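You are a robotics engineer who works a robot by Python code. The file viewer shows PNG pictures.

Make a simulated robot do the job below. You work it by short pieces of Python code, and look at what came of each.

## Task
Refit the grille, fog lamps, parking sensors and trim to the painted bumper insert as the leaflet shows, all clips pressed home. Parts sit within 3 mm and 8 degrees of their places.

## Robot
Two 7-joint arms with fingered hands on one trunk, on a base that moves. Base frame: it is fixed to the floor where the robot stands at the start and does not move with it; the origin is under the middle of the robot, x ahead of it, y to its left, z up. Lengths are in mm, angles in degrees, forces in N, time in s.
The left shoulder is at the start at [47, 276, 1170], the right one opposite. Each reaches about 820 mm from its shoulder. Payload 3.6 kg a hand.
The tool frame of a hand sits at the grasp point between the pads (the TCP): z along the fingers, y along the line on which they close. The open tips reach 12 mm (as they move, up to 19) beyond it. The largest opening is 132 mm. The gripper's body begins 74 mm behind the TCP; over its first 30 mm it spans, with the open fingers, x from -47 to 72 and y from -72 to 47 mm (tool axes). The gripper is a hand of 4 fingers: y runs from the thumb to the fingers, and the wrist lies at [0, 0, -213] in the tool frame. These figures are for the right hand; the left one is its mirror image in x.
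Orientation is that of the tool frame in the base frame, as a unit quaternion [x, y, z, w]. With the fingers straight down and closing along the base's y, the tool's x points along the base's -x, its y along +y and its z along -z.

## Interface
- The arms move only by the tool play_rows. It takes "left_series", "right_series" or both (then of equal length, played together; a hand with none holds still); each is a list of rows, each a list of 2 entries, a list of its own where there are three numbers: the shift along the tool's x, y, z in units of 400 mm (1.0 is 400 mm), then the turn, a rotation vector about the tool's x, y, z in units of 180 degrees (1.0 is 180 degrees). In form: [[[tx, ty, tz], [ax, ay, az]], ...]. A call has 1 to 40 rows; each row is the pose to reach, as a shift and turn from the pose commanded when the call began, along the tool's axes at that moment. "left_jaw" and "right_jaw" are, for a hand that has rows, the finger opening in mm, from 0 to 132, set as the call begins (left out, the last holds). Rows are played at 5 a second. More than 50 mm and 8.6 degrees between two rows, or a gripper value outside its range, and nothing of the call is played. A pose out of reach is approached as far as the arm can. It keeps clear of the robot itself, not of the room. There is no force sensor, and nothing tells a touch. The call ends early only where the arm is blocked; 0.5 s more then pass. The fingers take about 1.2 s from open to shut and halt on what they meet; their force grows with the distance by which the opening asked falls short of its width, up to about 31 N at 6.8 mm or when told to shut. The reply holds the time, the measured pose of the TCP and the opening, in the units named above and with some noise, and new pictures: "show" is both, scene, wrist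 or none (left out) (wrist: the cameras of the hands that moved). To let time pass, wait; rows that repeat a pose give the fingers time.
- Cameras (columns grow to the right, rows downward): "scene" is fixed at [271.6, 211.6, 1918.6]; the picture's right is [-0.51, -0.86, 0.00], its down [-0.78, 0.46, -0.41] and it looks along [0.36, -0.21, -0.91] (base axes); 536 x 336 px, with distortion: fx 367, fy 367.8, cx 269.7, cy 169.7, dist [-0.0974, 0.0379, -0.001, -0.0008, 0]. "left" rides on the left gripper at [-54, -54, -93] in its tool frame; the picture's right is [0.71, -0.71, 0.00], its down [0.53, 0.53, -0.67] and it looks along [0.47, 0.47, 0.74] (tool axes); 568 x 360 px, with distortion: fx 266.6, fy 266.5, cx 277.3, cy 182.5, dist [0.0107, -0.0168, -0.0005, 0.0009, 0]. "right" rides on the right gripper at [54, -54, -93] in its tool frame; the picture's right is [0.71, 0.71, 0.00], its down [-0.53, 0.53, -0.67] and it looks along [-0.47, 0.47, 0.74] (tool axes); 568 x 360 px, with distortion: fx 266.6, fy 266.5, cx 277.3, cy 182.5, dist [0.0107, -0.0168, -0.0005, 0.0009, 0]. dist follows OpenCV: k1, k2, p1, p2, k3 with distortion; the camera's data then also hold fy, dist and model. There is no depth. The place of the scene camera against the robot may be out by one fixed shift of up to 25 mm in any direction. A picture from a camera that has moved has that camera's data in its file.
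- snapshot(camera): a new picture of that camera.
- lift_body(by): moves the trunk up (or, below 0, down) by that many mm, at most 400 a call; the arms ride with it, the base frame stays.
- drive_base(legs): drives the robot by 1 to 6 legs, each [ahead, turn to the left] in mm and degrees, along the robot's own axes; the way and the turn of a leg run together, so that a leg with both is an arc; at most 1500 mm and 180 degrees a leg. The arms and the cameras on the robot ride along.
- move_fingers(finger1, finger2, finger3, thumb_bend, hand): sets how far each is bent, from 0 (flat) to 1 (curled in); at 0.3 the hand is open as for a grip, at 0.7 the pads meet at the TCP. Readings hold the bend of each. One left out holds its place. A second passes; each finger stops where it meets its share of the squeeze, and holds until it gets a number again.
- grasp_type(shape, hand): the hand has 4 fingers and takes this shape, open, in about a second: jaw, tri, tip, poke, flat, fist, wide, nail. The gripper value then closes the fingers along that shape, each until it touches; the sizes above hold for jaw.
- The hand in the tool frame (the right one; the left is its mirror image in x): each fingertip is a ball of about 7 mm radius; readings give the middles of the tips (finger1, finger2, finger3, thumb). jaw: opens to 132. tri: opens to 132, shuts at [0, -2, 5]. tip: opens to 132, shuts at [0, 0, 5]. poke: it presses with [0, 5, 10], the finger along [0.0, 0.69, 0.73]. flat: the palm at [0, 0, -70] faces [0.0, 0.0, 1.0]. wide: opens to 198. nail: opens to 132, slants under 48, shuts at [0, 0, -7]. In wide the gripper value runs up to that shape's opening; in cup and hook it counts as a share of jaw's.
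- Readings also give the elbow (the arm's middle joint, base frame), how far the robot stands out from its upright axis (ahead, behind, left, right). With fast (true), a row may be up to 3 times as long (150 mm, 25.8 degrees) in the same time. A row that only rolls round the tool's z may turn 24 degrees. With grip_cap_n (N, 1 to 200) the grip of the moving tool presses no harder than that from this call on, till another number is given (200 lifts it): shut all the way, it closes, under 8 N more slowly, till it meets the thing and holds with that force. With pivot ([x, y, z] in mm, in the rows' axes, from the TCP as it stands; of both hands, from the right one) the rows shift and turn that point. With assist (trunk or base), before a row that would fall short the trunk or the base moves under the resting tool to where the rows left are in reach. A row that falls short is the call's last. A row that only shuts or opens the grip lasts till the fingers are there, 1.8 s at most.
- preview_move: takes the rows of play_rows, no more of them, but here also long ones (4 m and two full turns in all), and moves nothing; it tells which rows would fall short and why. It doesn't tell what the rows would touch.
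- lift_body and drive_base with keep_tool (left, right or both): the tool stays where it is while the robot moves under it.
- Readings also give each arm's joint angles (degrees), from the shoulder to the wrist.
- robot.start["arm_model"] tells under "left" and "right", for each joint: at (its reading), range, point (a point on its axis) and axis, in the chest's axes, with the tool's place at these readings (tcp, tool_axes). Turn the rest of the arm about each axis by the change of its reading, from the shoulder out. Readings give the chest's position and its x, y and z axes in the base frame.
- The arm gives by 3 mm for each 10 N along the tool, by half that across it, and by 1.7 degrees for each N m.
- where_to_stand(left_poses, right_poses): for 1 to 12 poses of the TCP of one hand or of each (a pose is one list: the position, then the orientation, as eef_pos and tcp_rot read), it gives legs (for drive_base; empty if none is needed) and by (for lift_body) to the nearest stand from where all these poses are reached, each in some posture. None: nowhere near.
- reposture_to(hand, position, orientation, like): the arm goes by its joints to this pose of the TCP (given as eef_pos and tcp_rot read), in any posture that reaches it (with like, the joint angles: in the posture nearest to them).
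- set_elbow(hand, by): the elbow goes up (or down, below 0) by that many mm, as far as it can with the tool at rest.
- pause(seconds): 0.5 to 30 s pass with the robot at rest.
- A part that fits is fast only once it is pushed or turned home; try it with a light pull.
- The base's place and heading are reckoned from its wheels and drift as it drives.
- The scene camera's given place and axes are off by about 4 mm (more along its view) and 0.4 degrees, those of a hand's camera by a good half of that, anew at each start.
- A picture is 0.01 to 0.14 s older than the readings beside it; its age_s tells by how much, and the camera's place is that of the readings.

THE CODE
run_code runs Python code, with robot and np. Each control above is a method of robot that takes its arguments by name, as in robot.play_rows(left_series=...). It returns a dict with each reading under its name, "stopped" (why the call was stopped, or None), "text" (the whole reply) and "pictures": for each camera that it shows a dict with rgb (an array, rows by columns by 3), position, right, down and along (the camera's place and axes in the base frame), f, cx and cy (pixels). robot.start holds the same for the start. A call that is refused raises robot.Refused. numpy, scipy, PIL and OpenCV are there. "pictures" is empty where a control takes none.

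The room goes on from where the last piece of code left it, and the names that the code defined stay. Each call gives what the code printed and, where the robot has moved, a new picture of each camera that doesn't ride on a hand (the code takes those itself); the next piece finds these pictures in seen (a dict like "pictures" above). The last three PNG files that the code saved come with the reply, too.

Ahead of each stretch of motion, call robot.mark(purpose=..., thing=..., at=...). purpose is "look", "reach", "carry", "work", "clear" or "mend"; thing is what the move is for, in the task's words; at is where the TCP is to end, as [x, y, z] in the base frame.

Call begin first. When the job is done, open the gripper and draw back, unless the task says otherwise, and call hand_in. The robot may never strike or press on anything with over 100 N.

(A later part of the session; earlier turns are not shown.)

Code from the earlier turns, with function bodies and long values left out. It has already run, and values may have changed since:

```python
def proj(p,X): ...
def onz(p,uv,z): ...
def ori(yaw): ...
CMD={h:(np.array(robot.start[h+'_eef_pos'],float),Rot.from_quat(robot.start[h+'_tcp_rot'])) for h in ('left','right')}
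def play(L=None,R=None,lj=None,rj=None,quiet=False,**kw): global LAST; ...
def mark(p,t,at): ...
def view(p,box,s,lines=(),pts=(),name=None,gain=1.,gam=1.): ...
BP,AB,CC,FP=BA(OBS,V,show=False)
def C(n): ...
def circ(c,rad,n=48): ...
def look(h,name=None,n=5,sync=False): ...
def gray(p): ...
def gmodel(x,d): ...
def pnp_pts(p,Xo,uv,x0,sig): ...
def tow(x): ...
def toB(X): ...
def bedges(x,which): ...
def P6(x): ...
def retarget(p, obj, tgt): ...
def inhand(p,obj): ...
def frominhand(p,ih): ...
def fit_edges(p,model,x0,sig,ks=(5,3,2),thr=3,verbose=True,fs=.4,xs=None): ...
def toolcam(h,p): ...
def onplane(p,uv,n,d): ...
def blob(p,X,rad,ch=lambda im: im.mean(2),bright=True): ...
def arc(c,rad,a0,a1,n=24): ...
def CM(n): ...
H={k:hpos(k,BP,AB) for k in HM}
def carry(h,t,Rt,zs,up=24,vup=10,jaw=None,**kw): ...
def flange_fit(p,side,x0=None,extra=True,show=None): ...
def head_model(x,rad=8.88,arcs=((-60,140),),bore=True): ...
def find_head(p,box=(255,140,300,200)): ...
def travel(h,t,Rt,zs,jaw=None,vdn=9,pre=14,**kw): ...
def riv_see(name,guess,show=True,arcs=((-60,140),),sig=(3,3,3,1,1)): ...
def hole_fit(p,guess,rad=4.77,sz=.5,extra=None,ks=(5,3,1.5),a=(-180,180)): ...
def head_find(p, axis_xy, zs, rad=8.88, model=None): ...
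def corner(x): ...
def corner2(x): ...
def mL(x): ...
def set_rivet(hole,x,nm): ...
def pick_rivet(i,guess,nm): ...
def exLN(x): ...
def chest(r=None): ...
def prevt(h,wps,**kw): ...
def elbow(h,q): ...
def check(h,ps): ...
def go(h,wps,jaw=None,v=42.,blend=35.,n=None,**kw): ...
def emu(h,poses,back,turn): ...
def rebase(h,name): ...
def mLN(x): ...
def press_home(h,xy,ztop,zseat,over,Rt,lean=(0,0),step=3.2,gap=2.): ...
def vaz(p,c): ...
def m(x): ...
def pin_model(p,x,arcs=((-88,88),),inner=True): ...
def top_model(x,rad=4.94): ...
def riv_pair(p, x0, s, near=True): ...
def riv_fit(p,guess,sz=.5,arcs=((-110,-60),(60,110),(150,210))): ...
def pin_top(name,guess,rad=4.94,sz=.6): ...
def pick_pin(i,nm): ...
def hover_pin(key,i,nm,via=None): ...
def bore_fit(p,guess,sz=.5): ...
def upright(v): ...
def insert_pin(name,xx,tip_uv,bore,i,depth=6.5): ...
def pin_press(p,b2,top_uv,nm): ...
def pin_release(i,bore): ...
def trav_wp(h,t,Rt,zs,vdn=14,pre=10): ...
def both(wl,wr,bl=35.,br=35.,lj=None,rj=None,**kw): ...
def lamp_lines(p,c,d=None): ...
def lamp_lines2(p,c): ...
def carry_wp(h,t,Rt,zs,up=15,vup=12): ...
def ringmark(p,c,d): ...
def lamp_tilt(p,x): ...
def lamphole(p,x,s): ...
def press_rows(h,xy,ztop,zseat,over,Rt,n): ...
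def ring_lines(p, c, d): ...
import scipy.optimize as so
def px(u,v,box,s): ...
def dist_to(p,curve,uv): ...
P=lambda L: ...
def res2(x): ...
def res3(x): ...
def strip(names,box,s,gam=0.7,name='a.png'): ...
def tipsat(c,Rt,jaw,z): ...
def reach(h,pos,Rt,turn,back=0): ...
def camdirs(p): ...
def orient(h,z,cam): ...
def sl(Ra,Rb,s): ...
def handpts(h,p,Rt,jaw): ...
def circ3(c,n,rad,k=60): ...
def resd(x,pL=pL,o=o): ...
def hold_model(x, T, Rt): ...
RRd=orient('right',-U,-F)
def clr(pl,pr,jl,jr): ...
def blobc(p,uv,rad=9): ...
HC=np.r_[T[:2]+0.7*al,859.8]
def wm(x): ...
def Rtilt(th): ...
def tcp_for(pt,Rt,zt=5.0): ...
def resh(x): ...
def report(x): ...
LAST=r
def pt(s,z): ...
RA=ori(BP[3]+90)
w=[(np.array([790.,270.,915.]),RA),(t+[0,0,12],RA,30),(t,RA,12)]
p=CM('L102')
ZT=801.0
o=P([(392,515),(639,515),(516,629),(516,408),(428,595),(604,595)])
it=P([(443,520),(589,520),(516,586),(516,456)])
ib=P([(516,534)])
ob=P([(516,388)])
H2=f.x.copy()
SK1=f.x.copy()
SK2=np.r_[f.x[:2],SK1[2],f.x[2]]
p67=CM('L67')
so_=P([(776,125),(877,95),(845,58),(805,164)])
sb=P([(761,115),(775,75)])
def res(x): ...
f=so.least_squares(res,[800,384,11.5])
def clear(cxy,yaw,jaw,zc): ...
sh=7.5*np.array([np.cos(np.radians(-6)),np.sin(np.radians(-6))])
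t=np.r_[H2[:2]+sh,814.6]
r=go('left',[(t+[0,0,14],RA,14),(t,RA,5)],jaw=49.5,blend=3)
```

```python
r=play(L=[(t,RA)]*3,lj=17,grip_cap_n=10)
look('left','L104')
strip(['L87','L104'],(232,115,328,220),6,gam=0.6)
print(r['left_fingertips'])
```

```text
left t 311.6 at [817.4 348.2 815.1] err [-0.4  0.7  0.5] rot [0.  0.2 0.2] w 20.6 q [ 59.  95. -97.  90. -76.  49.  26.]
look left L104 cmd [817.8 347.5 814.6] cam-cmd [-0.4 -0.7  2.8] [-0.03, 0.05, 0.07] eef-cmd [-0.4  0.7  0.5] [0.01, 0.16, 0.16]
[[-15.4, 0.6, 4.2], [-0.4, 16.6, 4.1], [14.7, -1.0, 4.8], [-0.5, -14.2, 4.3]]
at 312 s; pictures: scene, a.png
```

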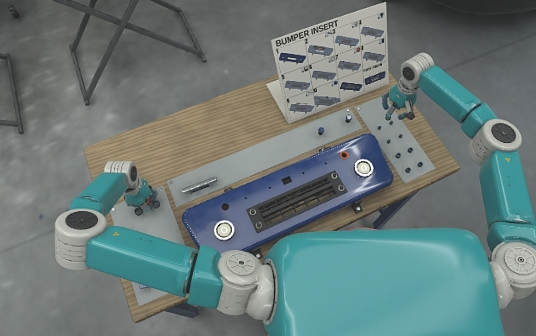

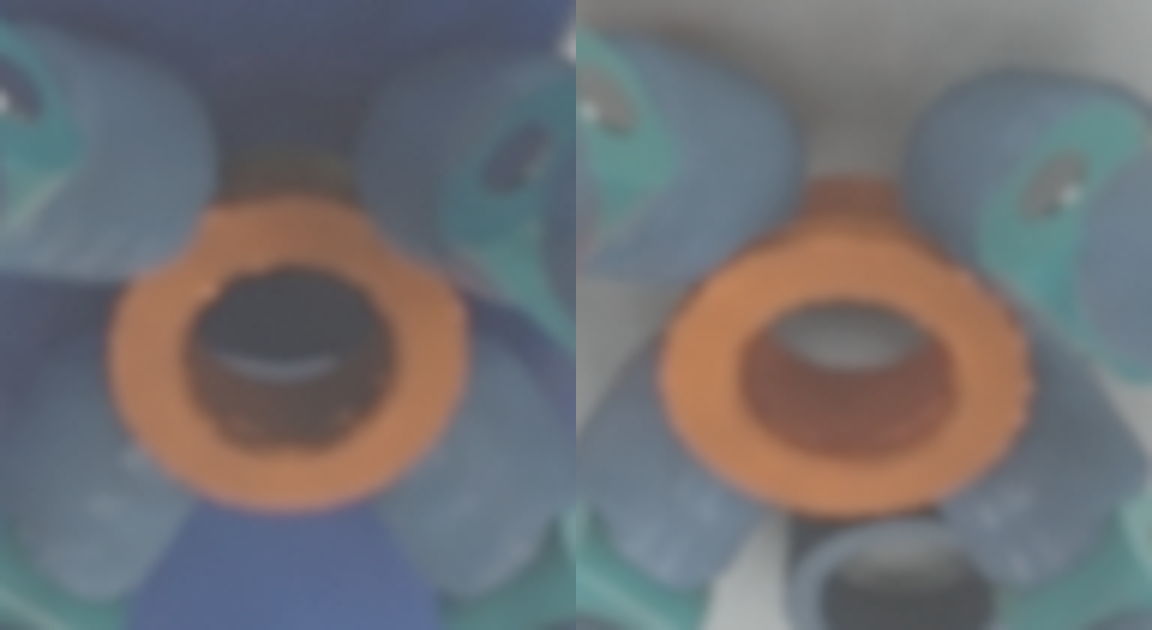

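```python
SL=np.array([655.6,140.3,859.8])
T=CMD['left'][0].copy()
t=np.r_[SL[:2],900.]
mark('carry','sensor holder',np.r_[SL[:2],872.5])
w=[(T+[0,0,16],RA,10),(T+[-10,-12,95],RA,30),(t+[0,0,14],RA),(t,RA,12)]
txt=prevt('left',w+[(t+[0,0,-34],RA)]);print(txt)
if 'every row' in txt:
    r=go('left',w,blend=[3,35,10])
    look('left','L105')
    p=CM('L105')
    view(p,(225,70,335,215),7,[proj(p,circ(SL,11.5))],name='a.png',gam=0.6)
    dH=SL-H['sensL']
    view(p,(0,0,568,360),2,[proj(p,circ(H[k]+dH,rr)) for k,rr in (('tL1',3.1),('tL2',3.1),('sensL',11.5))]+[proj(p,circ(np.r_[(np.array([589.2,180.4,0])+dH)[:2],870.3],9.3))],name='c.png',gam=0.7)
```

```text
every row is in reach
left t 314.4 at [653.9 141.  900.6] err [-1.7  0.7  0.6] rot [0.  0.2 0.2] w 20.3 q [ 71.  90. -87. 136. -98.  68.  87.]
look left L105 cmd [655.6 140.3 900. ] cam-cmd [0.8 0.5 1.7] [0.06, 0.16, 0.2] eef-cmd [-1.7  0.7  0.6] [0.01, 0.16, 0.16]
at 314 s; pictures: scene, a.png, c.png
```

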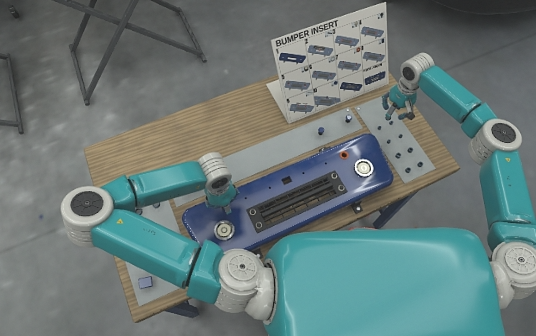

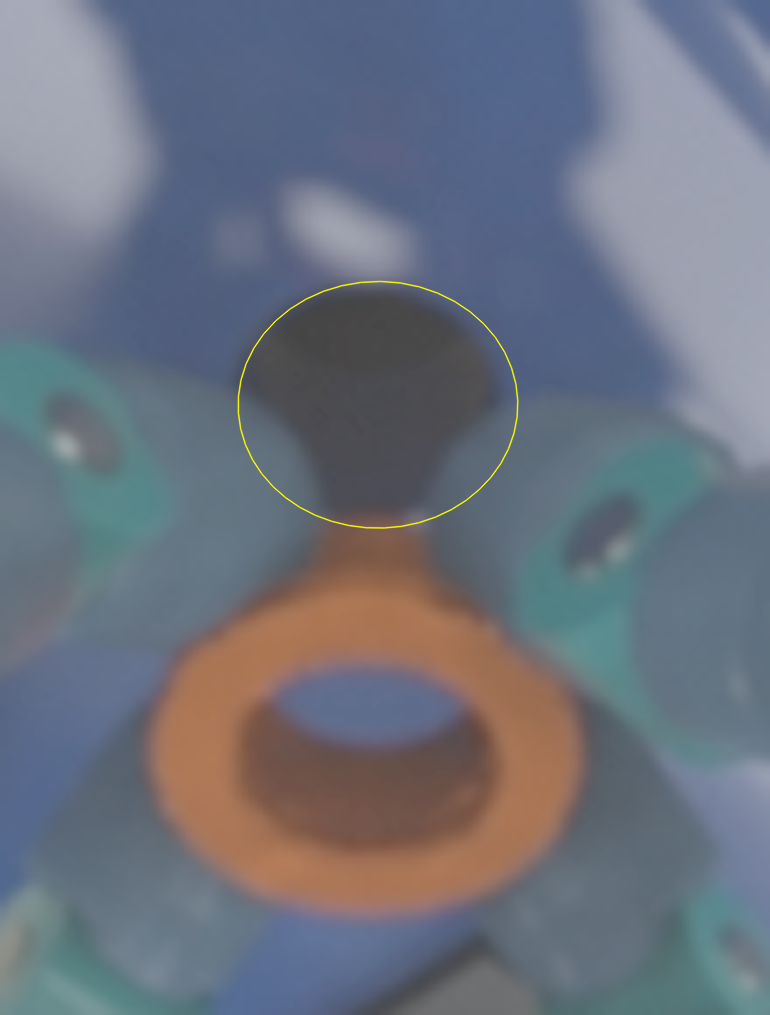

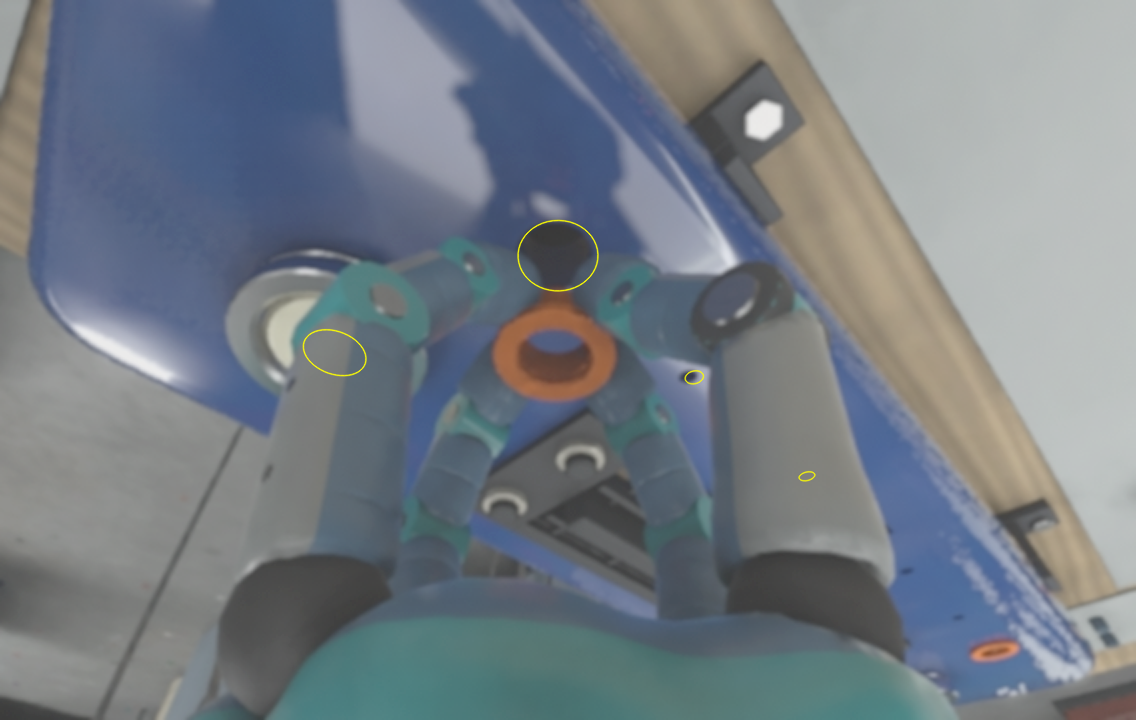

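```python
rt,al=camdirs(p)
t=np.r_[SL[:2]-0.6*rt,873.0]
r=go('left',[(t+[0,0,6],RA,10),(t,RA,3)],jaw=20.5,blend=2)
print(r['left_fingertips'])
look('left','L106')
p=CM('L106');T=CMD['left'][0]
view(p,(232,115,328,220),9,[],name='a.png',gam=0.5)
```

```text
left t 316.1 at [654.8 139.5 871.6] err [-0.4 -1.3 -1.4] rot [0.  0.2 0.2] w 20.7 q [  68.   87.  -88.  135. -103.   66.   89.]
[[-15.9, 0.3, 4.2], [0.3, 18.0, 5.3], [16.3, 0.4, 3.8], [-0.1, -16.0, 5.2]]
look left L106 cmd [655.2 140.8 873. ] cam-cmd [ 1.1 -0.6  1.5] [0.05, 0.21, 0.12] eef-cmd [-0.4 -1.3 -1.4] [0.01, 0.16, 0.16]
at 316 s; pictures: scene, a.png
```

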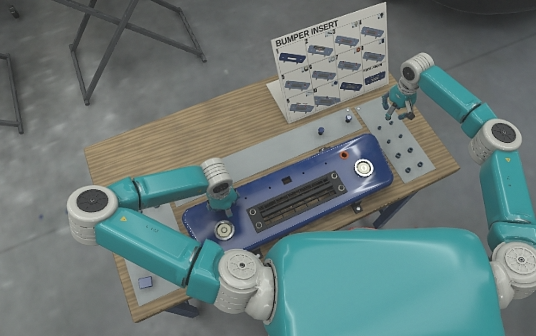

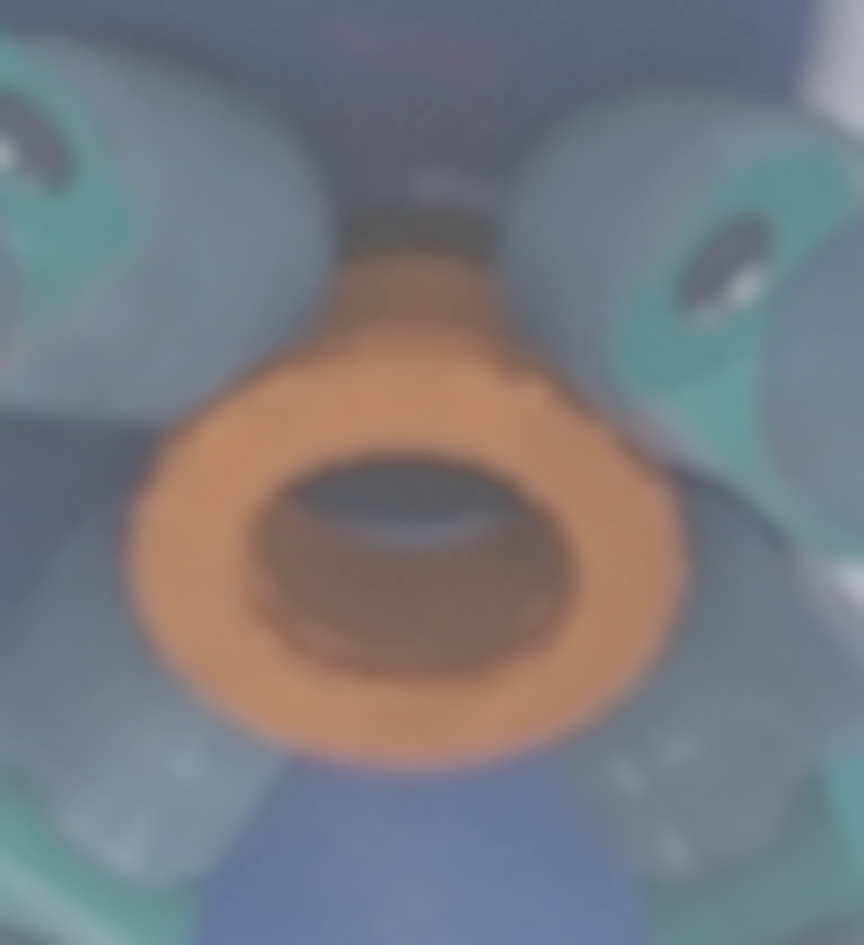

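```python
box=(232,115,328,220);s=9
for z in (858,859,860,861):
    a1=onz(p,P([(415,200)]),z)[0];a2=onz(p,P([(405,524)]),z)[0]
    print(z,'near',((a1-T)[:2]@al).round(2),'far',((a2-T)[:2]@al).round(2),'lat',((a2-T)[:2]@rt).round(2),((a1-T)[:2]@rt).round(2))
oL=P([(126,560),(690,565),(408,775),(408,355),(215,715),(600,718)])
iL=P([(247,560),(578,570),(412,686),(408,450)])
bL=P([(405,547)]);eL=P([(420,255)])
def resh(x):
    c,n=hold_model(x,T,RA)
    return np.r_[dist_to(p,circ3(c,n,14.1,200),oL),dist_to(p,circ3(c,n,8.5,200),iL),dist_to(p,circ3(c+12.3*n,n,8.5,200),bL),dist_to(p,circ3(c+12.3*n,n,10.9,200),eL),(x[0]-0.2)/0.5,(x[1]-1.0)/0.5]
f=so.least_squares(resh,[0,0,-3,0,0.]);print(f.x,np.round(f.fun,1))
c,n=hold_model(f.x,T,RA);e=c+12.3*n
print('face',((c-T)[:2]@al).round(2),((c-T)[:2]@rt).round(2),c[2].round(1),'end',((e-T)[:2]@al).round(2),((e-T)[:2]@rt).round(2),e[2].round(1),'tilt',np.degrees(np.arccos(-n[2])))
view(p,(0,0,568,360),2,[proj(p,circ(H[k]+dH-0.75*np.r_[rt,0],rr)) for k,rr in (('tL1',3.1),('tL2',3.1),('sensL',11.5))]+[proj(p,circ(HC+[0,0,2],14.1))],name='c.png',gam=0.7)
```

```text
858 near -10.12 far 12.4 lat -1.03 -0.46
859 near -10.75 far 11.57 lat -1.03 -0.46
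860 near -11.38 far 10.74 lat -1.02 -0.46
861 near -12.01 far 9.9 lat -1.02 -0.46
[ 0.   1.  -3.3  0.2 -1. ] [-0.6 -0.1 -0.6  0.1 -0.3 -0.4  0.3  0.   1.3  0.3 -0.2 -0.7 -0.3 -0.1]
face 0.71 -0.66 876.3 end 0.53 -0.78 864.0 tilt 0.9996620429593831
at 316 s; pictures: c.png
```

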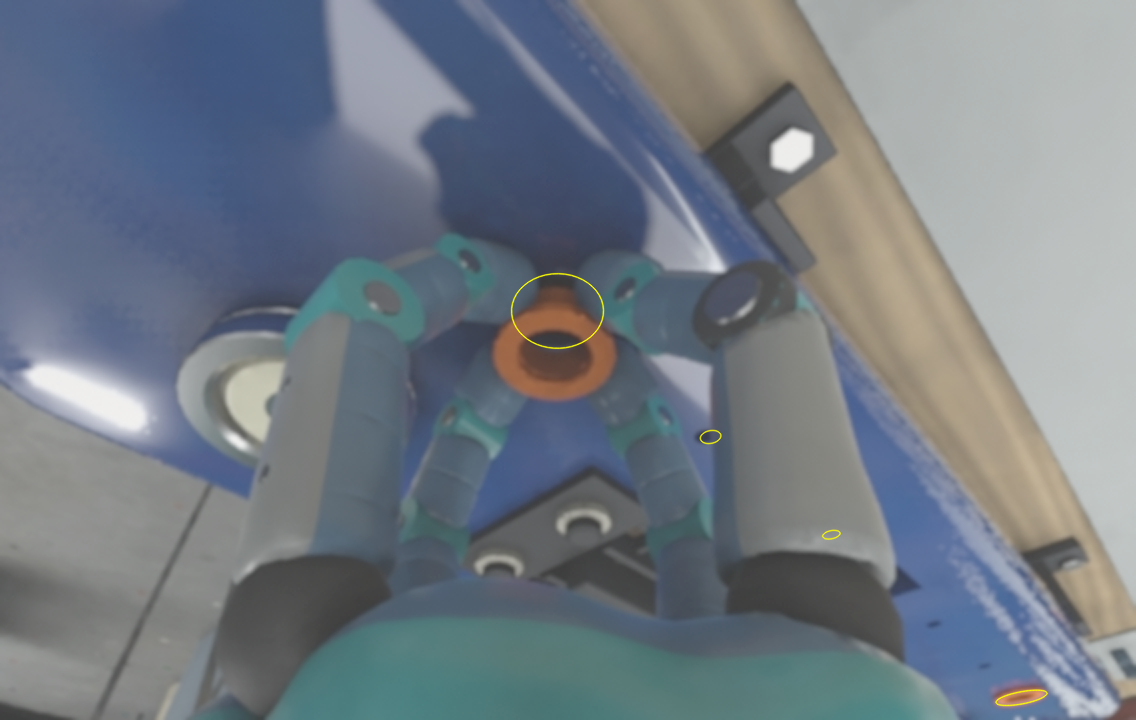

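```python
t=np.r_[T[:2]-0.5*al,872.5]
r=play(L=[(t,RA)])
r=play(L=[(t,RA),(t,RA),(t+[0,0,6],RA),(t+[0,0,17],RA)],lj=42,grip_cap_n=20)
look('left','L107')
p=CM('L107');T=CMD['left'][0]
HC2=np.r_[t[:2]+0.3*al-0.7*rt,859.8]
view(p,(232,90,328,190),9,[proj(p,circ(HC2+[0,0,z],14.1)) for z in (2,6)],name='a.png',gam=0.6)
```

```text
left t 316.8 at [654.8 139.4 871.8] err [-0.8 -1.7 -0.7] rot [0.  0.2 0.2] w 20.3 q [  68.   87.  -88.  135. -103.   66.   89.]
left t 318.6 at [655.3 142.5 890.2] err [-0.3  1.4  0.7] rot [-0.2  0.2  0.1] w 42.5 q [  69.   89.  -87.  136. -100.   67.   88.]
look left L107 cmd [655.6 141.1 889.5] cam-cmd [0.8 1.1 2.5] [-0.08, 0.16, 0.09] eef-cmd [-0.3  1.4  0.7] [-0.15, 0.17, 0.09]
at 319 s; pictures: scene, a.png
```

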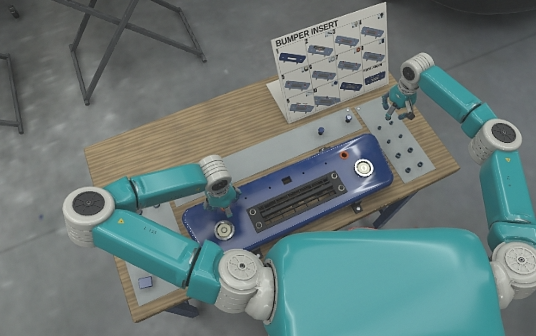

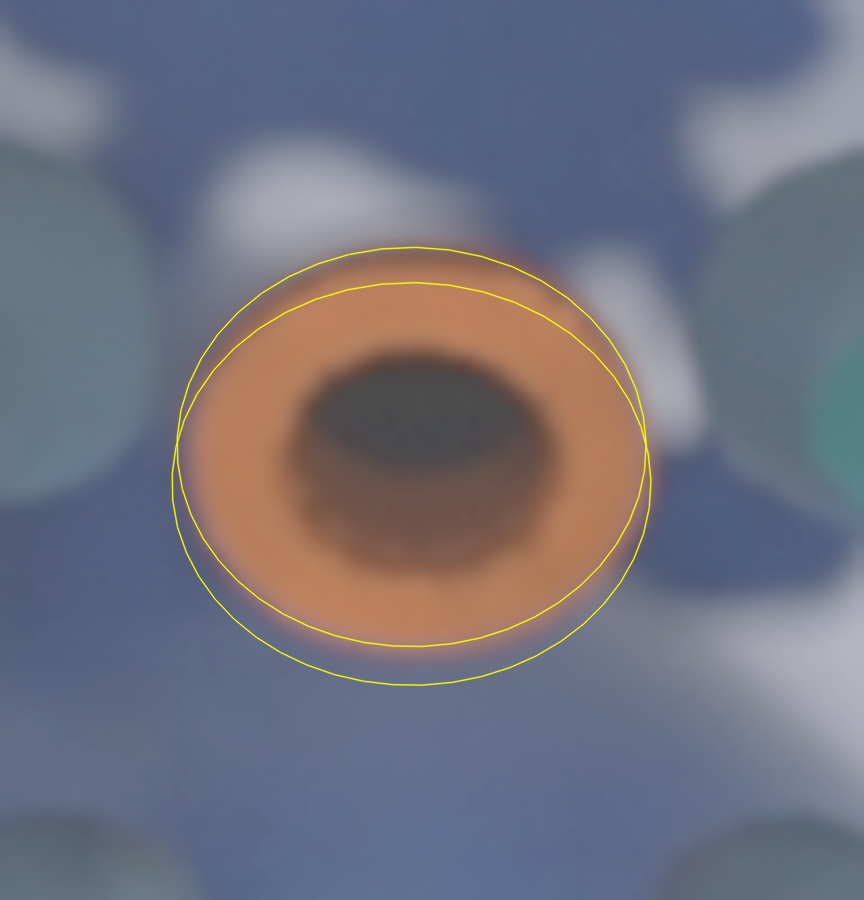

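```python
cxy=HC2[:2]+0.3*rt
def pt(z): return (np.r_[cxy,z],RA)
mark('work','sensor holder',np.r_[cxy,868.])
r=play(L=[pt(888),pt(884),pt(879),pt(875.5),pt(872.3),pt(869.3),pt(867)],lj=6)
print(r['stopped'],r['left_fingertips'])
mark('clear','sensor holder',np.r_[cxy,915.])
r=play(L=[pt(874),pt(890),pt(912)])
look('left','L108')
p=CM('L108')
view(p,(228,55,328,155),9,[proj(p,circ(np.r_[cxy,861.8],14.1)),proj(p,circ(np.r_[cxy,861.8],8.5))],name='b.png',gam=0.6)
# the sensors, from the pictures taken earlier at this stand
print(onz(CM('L96'),np.array([(992/2,306/2)]),825.),onz(CM('L84'),np.array([(882/2,320/2)]),825.),onz(CM('L92'),np.array([(977/2,304/2)]),825.))
view(CM('L96'),(450,110,530,180),10,[],name='a.png',gam=0.7)
view(CM('L84'),(400,120,480,190),10,[],name='c.png',gam=0.7)
```

```text
left t 320.5 at [656.  140.5 874.9] err [ 0.9 -0.7  7.9] rot [-0.1 -0.4  0.1] w 7.3 q [  67.   87.  -88.  135. -103.   66.   89.]
None [[-7.2, -0.6, 3.3], [-0.1, 8.9, 4.8], [7.7, -0.5, 3.7], [0.3, -7.6, 2.3]]
left t 321.6 at [654.  140.  911.3] err [-1.1 -1.2 -0.7] rot [0.  0.2 0.1] w 7.2 q [ 71.  91. -84. 137. -96.  70.  87.]
look left L108 cmd [655.1 141.2 912. ] cam-cmd [-0.6 -0.2  2.2] [-0.0, 0.16, 0.14] eef-cmd [-1.1 -1.2 -0.7] [0.01, 0.16, 0.09]
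[[ 733.2 -384.6  825. ]] [[ 741.5 -274.1  825. ]] [[ 733.2 -384.4  825. ]]
at 322 s; pictures: scene, b.png, a.png, c.png
```

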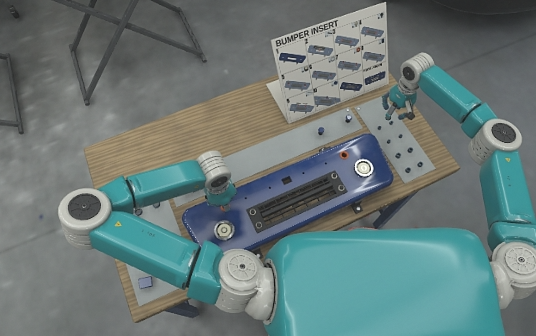

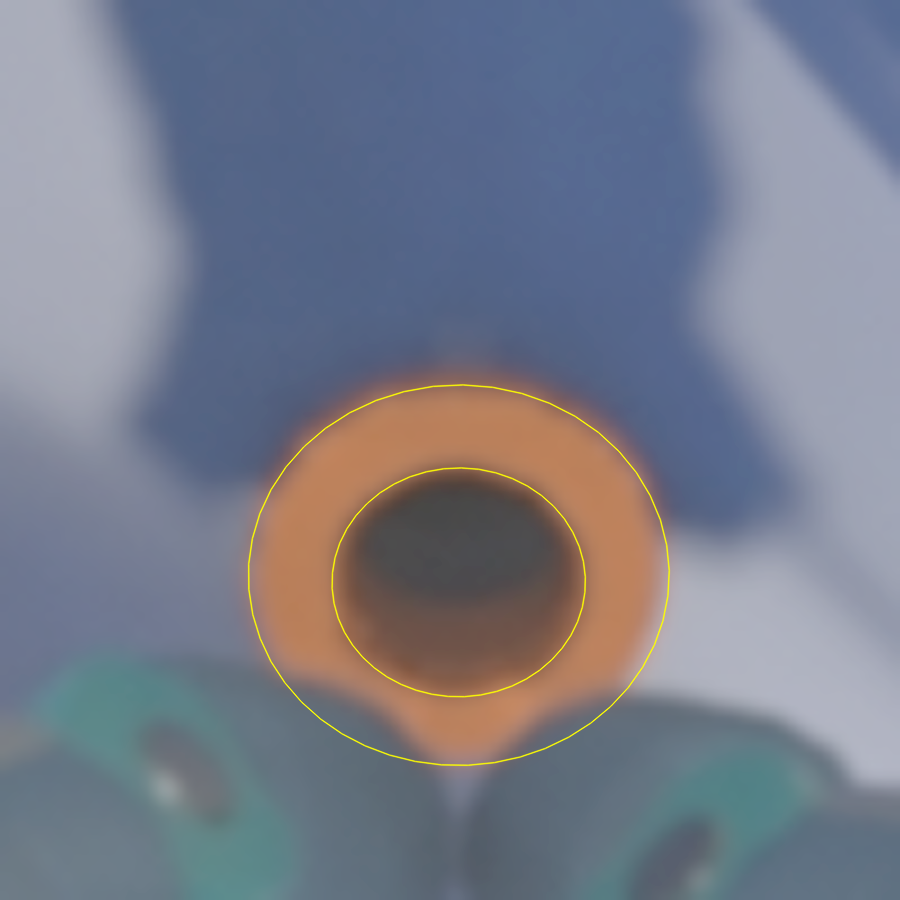

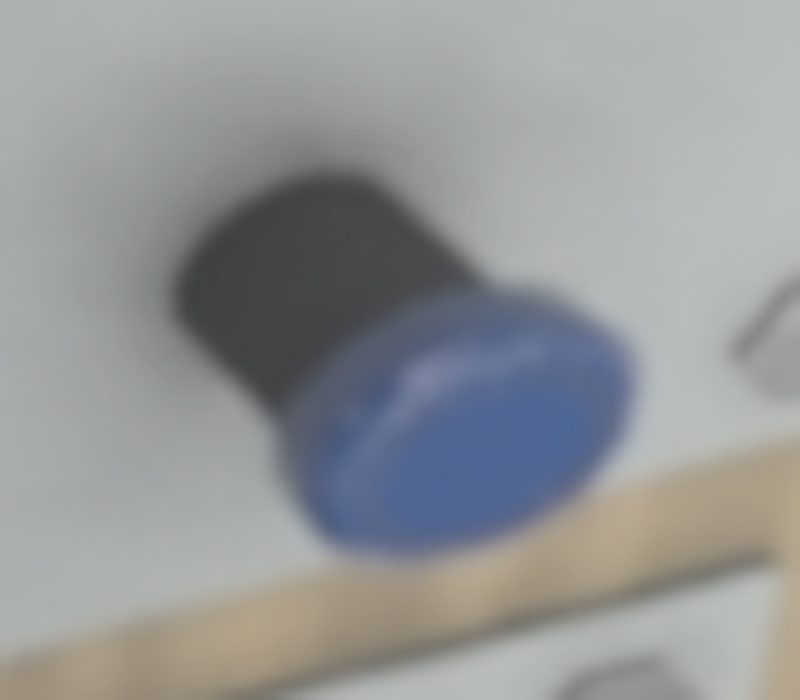

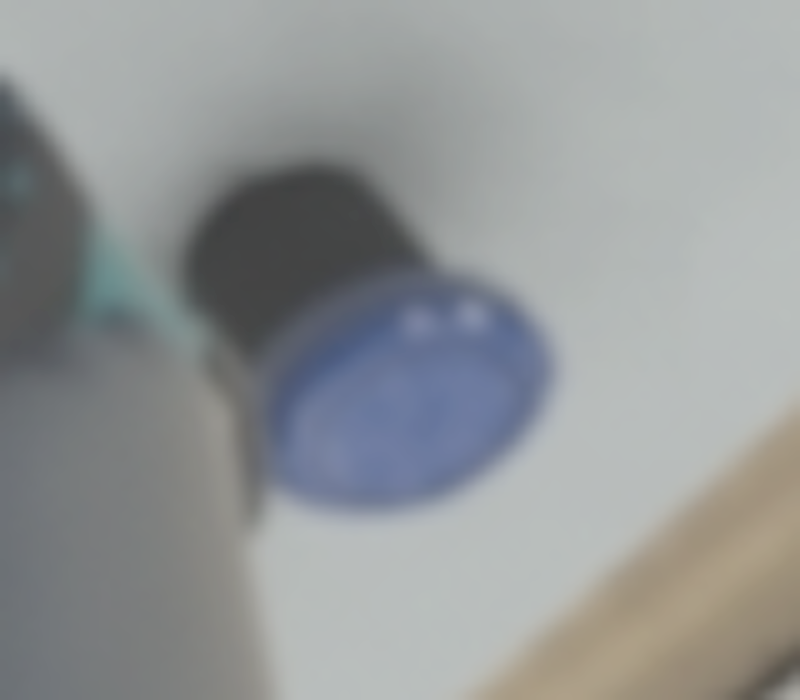

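```python
S1=np.array([741.5,-274.1,825.])
t=np.r_[S1[:2],858.]
w=[(np.array([735.,-225.,905.]),RA),(t+[0,0,12],RA,25),(t,RA,12)]
txt=prevt('left',w+[(t+[0,0,-40],RA,10)]);print(txt)
if 'every row' in txt:
    mark('reach','parking sensor',np.r_[S1[:2],820.])
    r=go('left',w,jaw=36,blend=[40,8])
    look('left','L109')
    p=CM('L109')
    view(p,(230,85,325,185),9,[proj(p,circ(S1,11)),proj(p,circ(np.r_[S1[:2],801.5],7.8))],name='a.png',gam=0.7)
```

```text
left hand would fall short: row 13, 14, 15, 16, 17, 18 (row 13: the arm would meet the robot's body; short by 8.0 mm and 0.0 degrees; the last pose is in reach with the trunk moved by -50.0 mm; with assist the robot looks for a place from which the rows are in reach)
at 322 s; pictures: scene
```

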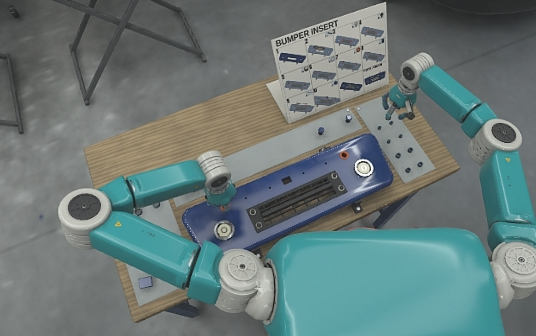

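```python
view(CM('L108'),(0,0,568,360),2,[],name='a.png',gam=0.6)
view(CM('L102'),(0,0,568,360),2,[],name='b.png',gam=0.6)
print(LAST['chest position'],LAST['chest axes'],LAST['trunk travel left (down, up)'])
for dz in (0,):
    for q in ((741.5,-274.1,858),(741.5,-274.1,835),(741.5,-274.1,820)):
        print(q,prevt('left',[(np.array([735.,-225.,905.]),RA),(np.array([741.5,-274.1,875]),RA),(np.array(q,float),RA,10)])[:230])
```

```text
[225.3, -4.7, 1166.9] [[0.8675, -0.4968, -0.0236], [0.4969, 0.8678, -0.0001], [0.0205, -0.0117, 0.9997]] [-444.0, 232.0]
(741.5, -274.1, 858) left hand would fall short: row 12, 13 (row 12: the arm is stretched; short by 10.0 mm and 0.0 degrees; the last pose is in reach with the trunk moved by -50.0 mm; with assist the robot looks for a place from which the rows are in
(741.5, -274.1, 835) left hand would fall short: row 13, 14, 15, 16 (row 13: the arm is stretched; short by 8.0 mm and 0.0 degrees; the last pose is in reach with the trunk moved by -50.0 mm; with assist the robot looks for a place from which the rows
(741.5, -274.1, 820) left hand would fall short: row 12, 13, 14, 15, 16, 17 (row 12: the arm is stretched; short by 3.0 mm and 0.0 degrees; the last pose is in reach with the trunk moved by -50.0 mm; with assist the robot looks for a place from which
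at 322 s; pictures: scene, a.png, b.png
```

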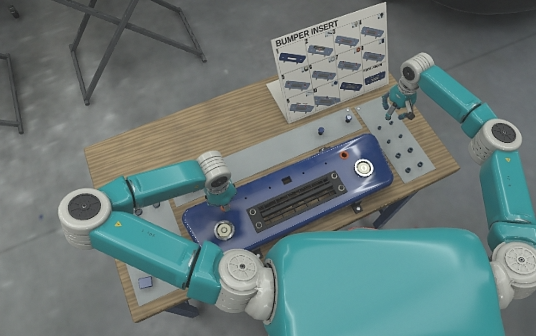

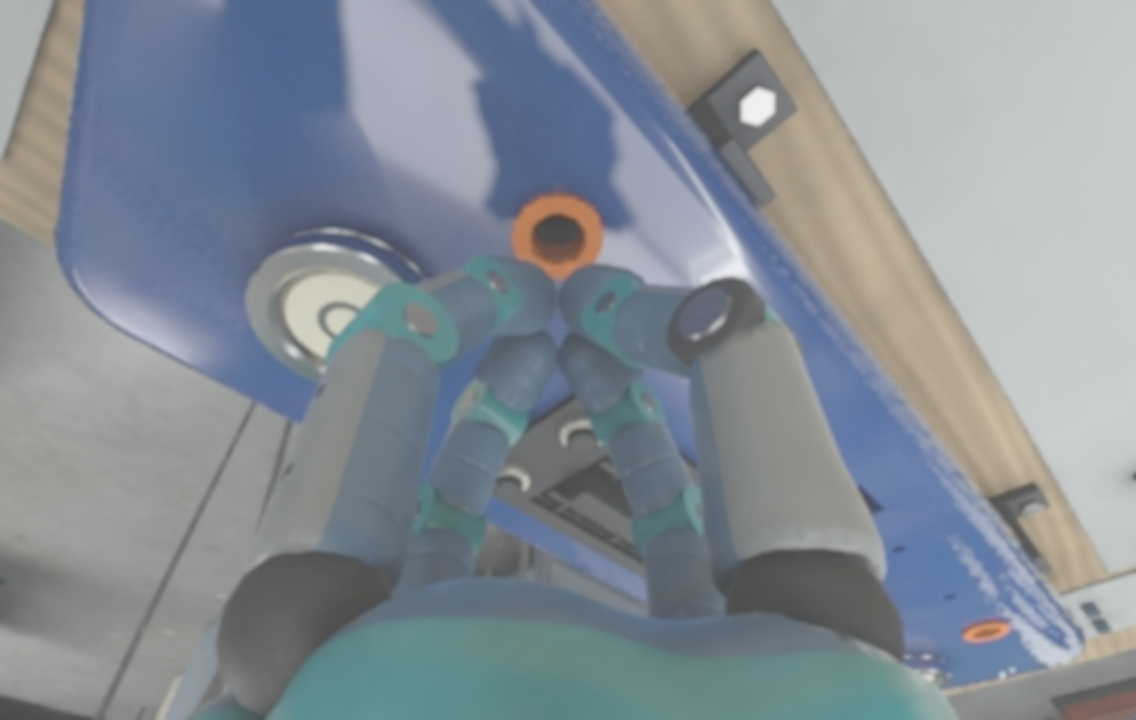

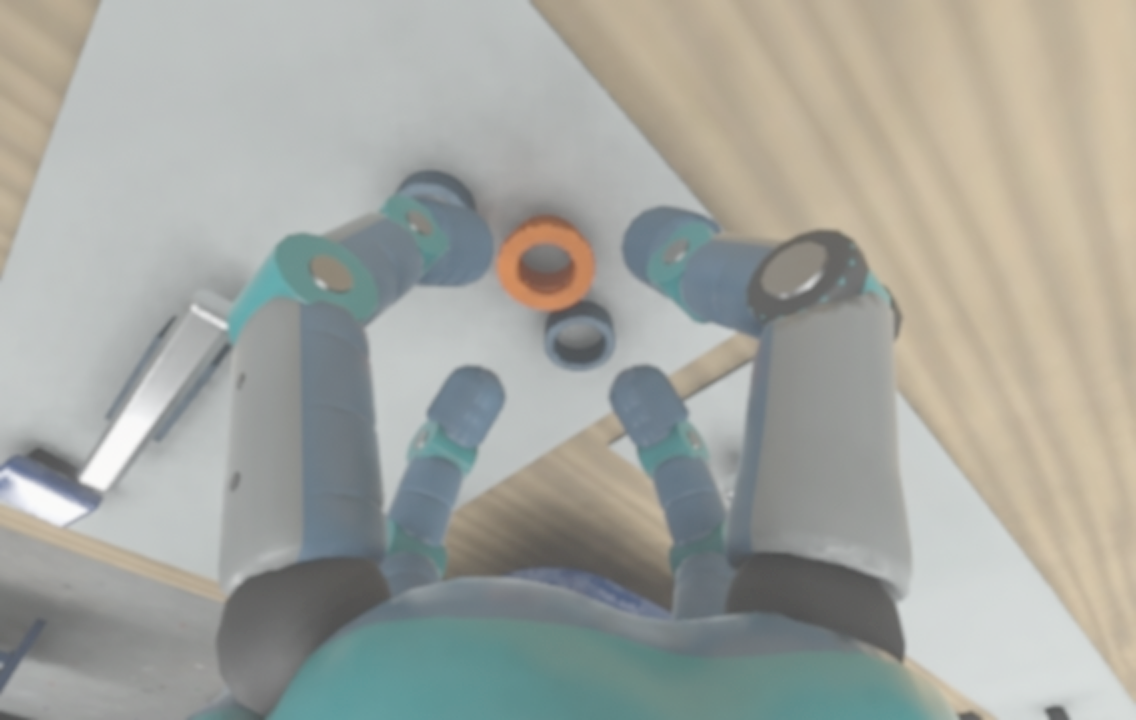

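```python
mark('reach','parking sensor',np.r_[S1[:2],820.])
r=robot.lift_body(by=-50,keep_tool='both');LAST=r
print(r['stopped'],r['chest position'],r['left_eef_pos'],r['right_eef_pos'],CMD['left'][0],CMD['right'][0])
look('left','L109');look('right','R77')
p=CM('L109')
view(p,(228,55,328,155),9,[proj(p,circ(np.r_[cxy,861.8],14.1)),proj(p,circ(np.r_[cxy,861.8],8.5))],name='b.png',gam=0.6)
t=np.r_[S1[:2],858.]
w=[(np.array([735.,-225.,905.]),RA),(t+[0,0,12],RA,25),(t,RA,12)]
txt=prevt('left',w+[(t+[0,0,-40],RA,10)]);print(txt)
```

```text
None [226.6, -6.6, 1118.0] [654.0, 141.2, 913.1] [642.1, -484.4, 903.8] [655.1 141.2 912. ] [ 642. -484.  905.]
look left L109 cmd [655.1 141.2 912. ] cam-cmd [-1.  -0.3  1.9] [-0.02, 0.2, -0.02] eef-cmd [-1.1 -0.   1.1] [0.01, 0.16, 0.09]
look right R77 cmd [ 642. -484.  905.] cam-cmd [ 2.  -0.1 -0.7] [0.24, -0.04, 0.08] eef-cmd [ 0.1 -0.4 -1.2] [0.18, -0.14, 0.18]
every row is in reach
at 323 s; pictures: scene, b.png
```

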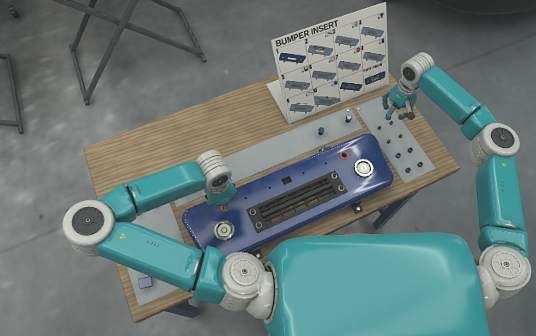

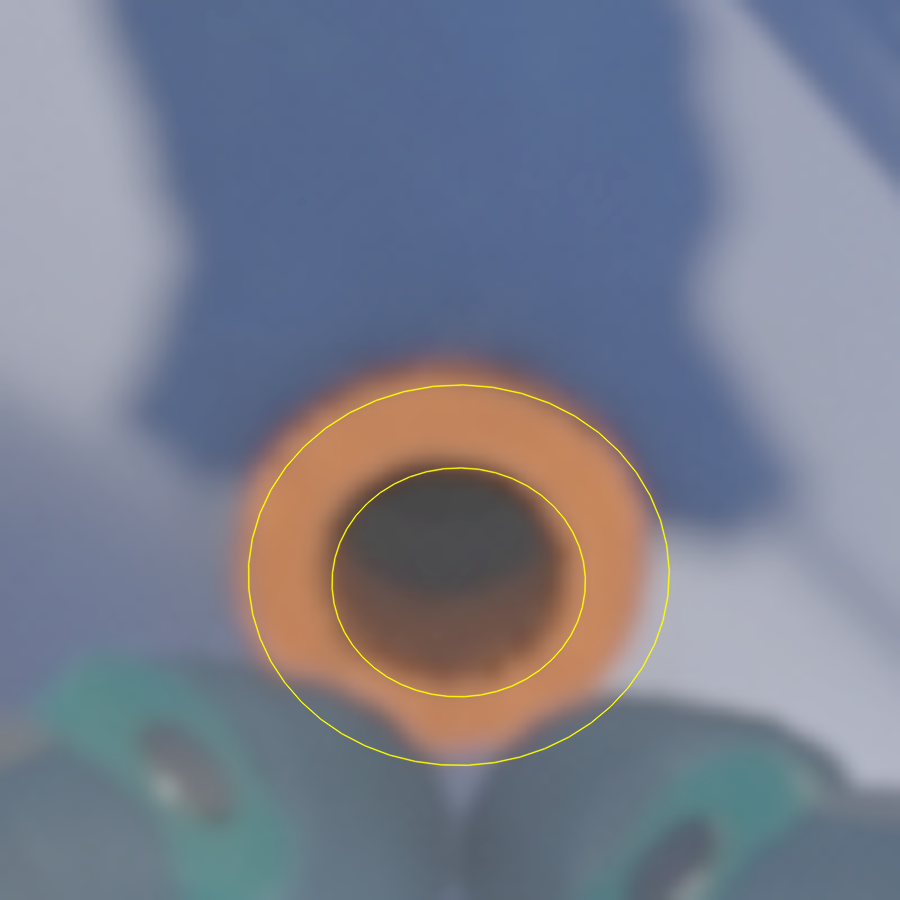

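```python
S2=np.array([733.2,-384.5,825.])
print(prevt('right',[(np.r_[S2[:2],880],RRd),(np.r_[S2[:2],820],RRd,10)])[:300])
r=go('left',w,jaw=36,blend=[40,8])
look('left','L110')
p=CM('L110')
view(p,(230,85,325,185),9,[proj(p,circ(S1,11)),proj(p,circ(np.r_[S1[:2],801.5],7.8))],name='a.png',gam=0.7)
```

```text
right hand would fall short: row 4, 5, 6, 7, 8, 9, 10 (row 4: the arm is stretched; short by 32.0 mm and 0.0 degrees; the last pose is in reach with the trunk moved by -150.0 mm; with assist the robot looks for a place from which the rows are in reach)
left t 326.1 at [ 739.6 -274.3  858.3] err [-1.9 -0.2  0.3] rot [0.1 0.2 0. ] w 36.6 q [ 92.   5. -81.  26. -85.  82.  63.]
look left L110 cmd [ 741.5 -274.1  858. ] cam-cmd [ 0.1 -0.8  1.3] [-0.08, 0.3, 0.02] eef-cmd [-1.9 -0.2  0.3] [0.09, 0.24, 0.0]
at 326 s; pictures: scene, a.png
```

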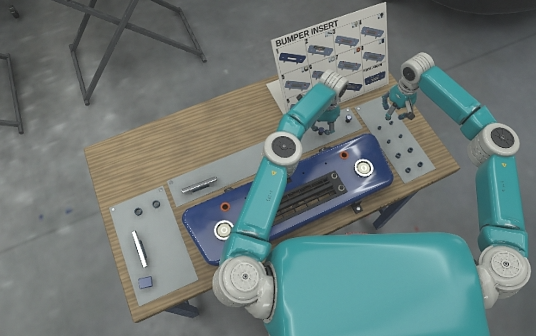

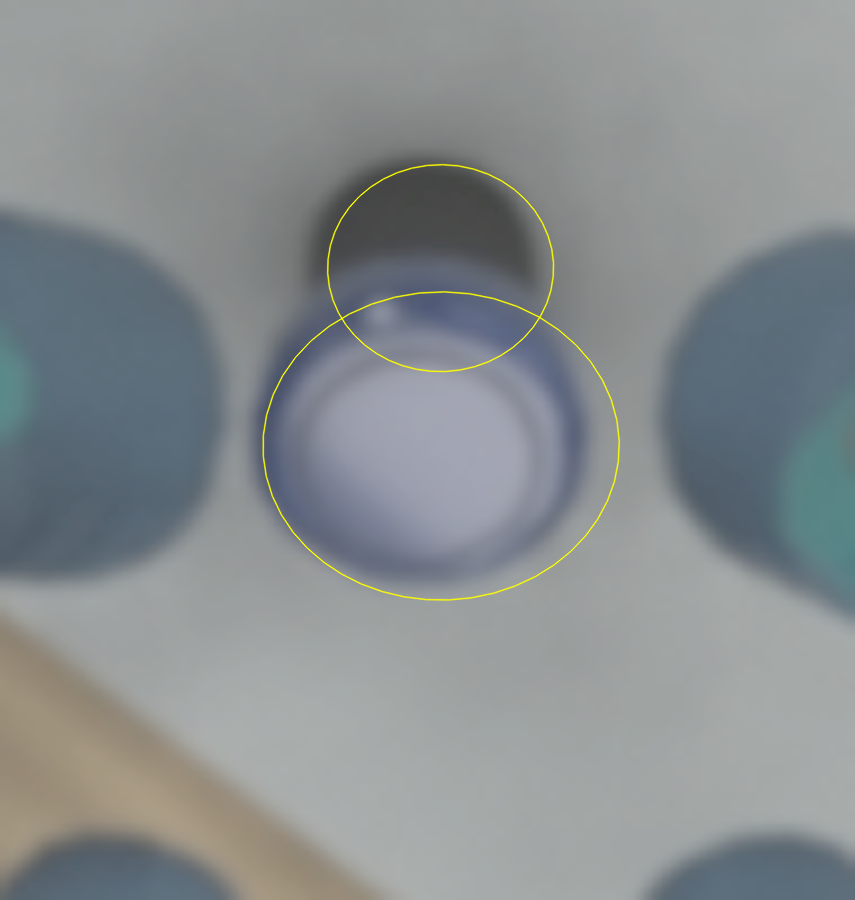

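```python
box=(230,85,325,185);s=9
sb=P([(420,153),(335,195),(510,198),(307,265),(535,265)])
hu=P([(420,252),(320,290),(525,295)])
hs=P([(250,425),(588,425)])
hf=P([(420,585),(310,545),(530,545)])
p96=CM('L96');box=(450,110,530,180);s=10
sb2=P([(330,170),(175,295),(240,205)]);hu2=P([(275,450),(380,320),(500,287)]);hf2=P([(410,562),(635,385),(560,505)])
def res(x):
    cx=x[:2];zt,rh,th,rs=x[2:6];c2=x[6:8]
    return np.r_[dist_to(p,circ(np.r_[cx,801.5],rs,200),sb),dist_to(p,circ(np.r_[cx,zt-th],rh,200),hu),dist_to(p,circ(np.r_[cx,zt-th/2],rh,200),hs),dist_to(p,circ(np.r_[cx,zt],rh-0.3,200),hf),
      dist_to(p96,circ(np.r_[c2,801.5],rs,200),sb2),dist_to(p96,circ(np.r_[c2,zt-th],rh,200),hu2),dist_to(p96,circ(np.r_[c2,zt],rh-0.3,200),hf2)]
f=so.least_squares(res,[741,-273,825,10.4,3,7.8,733,-384.]);print(f.x,np.round(f.fun,1));SD=f.x.copy()
```

```text
[ 741.  -272.8  825.    10.4    4.4    7.8  733.7 -386.1] [ 0.4 -0.2 -0.1  0.   0.   0.6 -0.3 -0.4  0.3  0.2  0.3 -0.1  0.   0.2 -0.4 -0.1 -0.3  0.4 -0.3  0.  -0.5  0.1]
at 326 s; pictures: none, as the robot has not moved
```

```python
t=np.r_[SD[:2],820.3]
r=go('left',[(t+[0,0,12],RA,14),(t,RA,5)],jaw=32,blend=3)
look('left','L111')
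r=play(L=[(t,RA)]*2,lj=11.5,grip_cap_n=9)
print(r['left_fingertips'])
look('left','L112')
strip(['L111','L112'],(232,115,328,220),6,gam=0.6)
```

```text
left t 327.8 at [ 739.6 -272.7  820.6] err [-1.4  0.1  0.3] rot [0.1 0.2 0.1] w 33.3 q [ 89.   0. -82.  19. -86.  80.  59.]
look left L111 cmd [ 741.  -272.8  820.3] cam-cmd [ 0.1 -0.3  1.6] [0.1, 0.22, 0.18] eef-cmd [-1.4  0.1  0.3] [0.09, 0.24, 0.09]
left t 329.2 at [ 739.5 -272.7  821.1] err [-1.5  0.1  0.8] rot [0.1 0.2 0.1] w 20.0 q [ 89.   0. -82.  19. -86.  80.  60.]
[[-17.0, 0.0, 6.4], [-0.5, 9.6, 2.0], [17.9, 0.5, 5.1], [0.4, -11.5, 2.5]]
look left L112 cmd [ 741.  -272.8  820.3] cam-cmd [-0.1 -0.4  2. ] [0.08, 0.2, 0.19] eef-cmd [-1.5  0.1  0.8] [0.09, 0.24, 0.09]
at 329 s; pictures: scene, a.png
```

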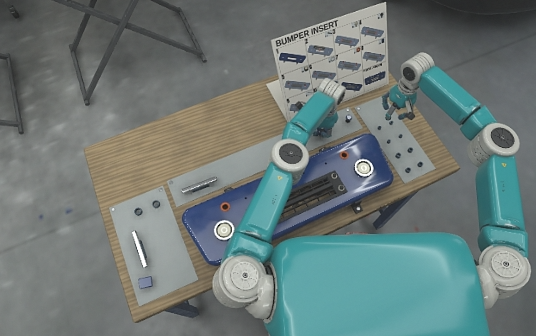

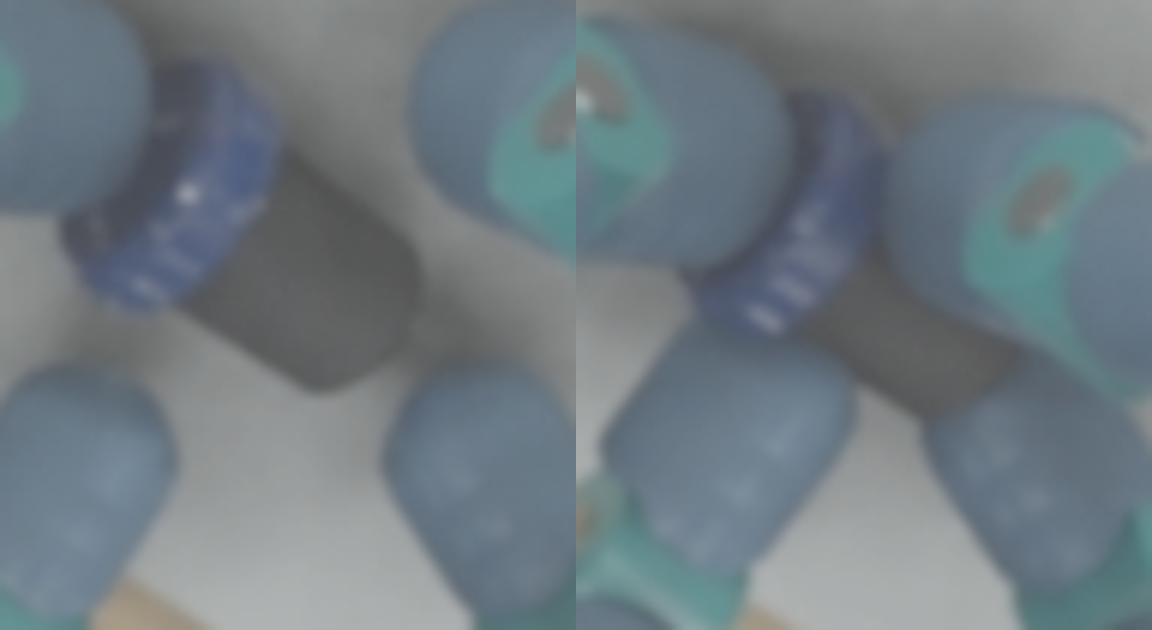

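```python
view(CM('L111'),(225,110,325,210),9,[],name='a.png',gam=0.6)
view(CM('L112'),(225,110,325,210),9,[],name='b.png',gam=0.6)
ps=dict(C('S0')); ps['rgb']=seen['scene']['rgb']
view(ps,(295,95,365,155),12,[],name='c.png')
```

```text
at 329 s; pictures: a.png, b.png, c.png
```

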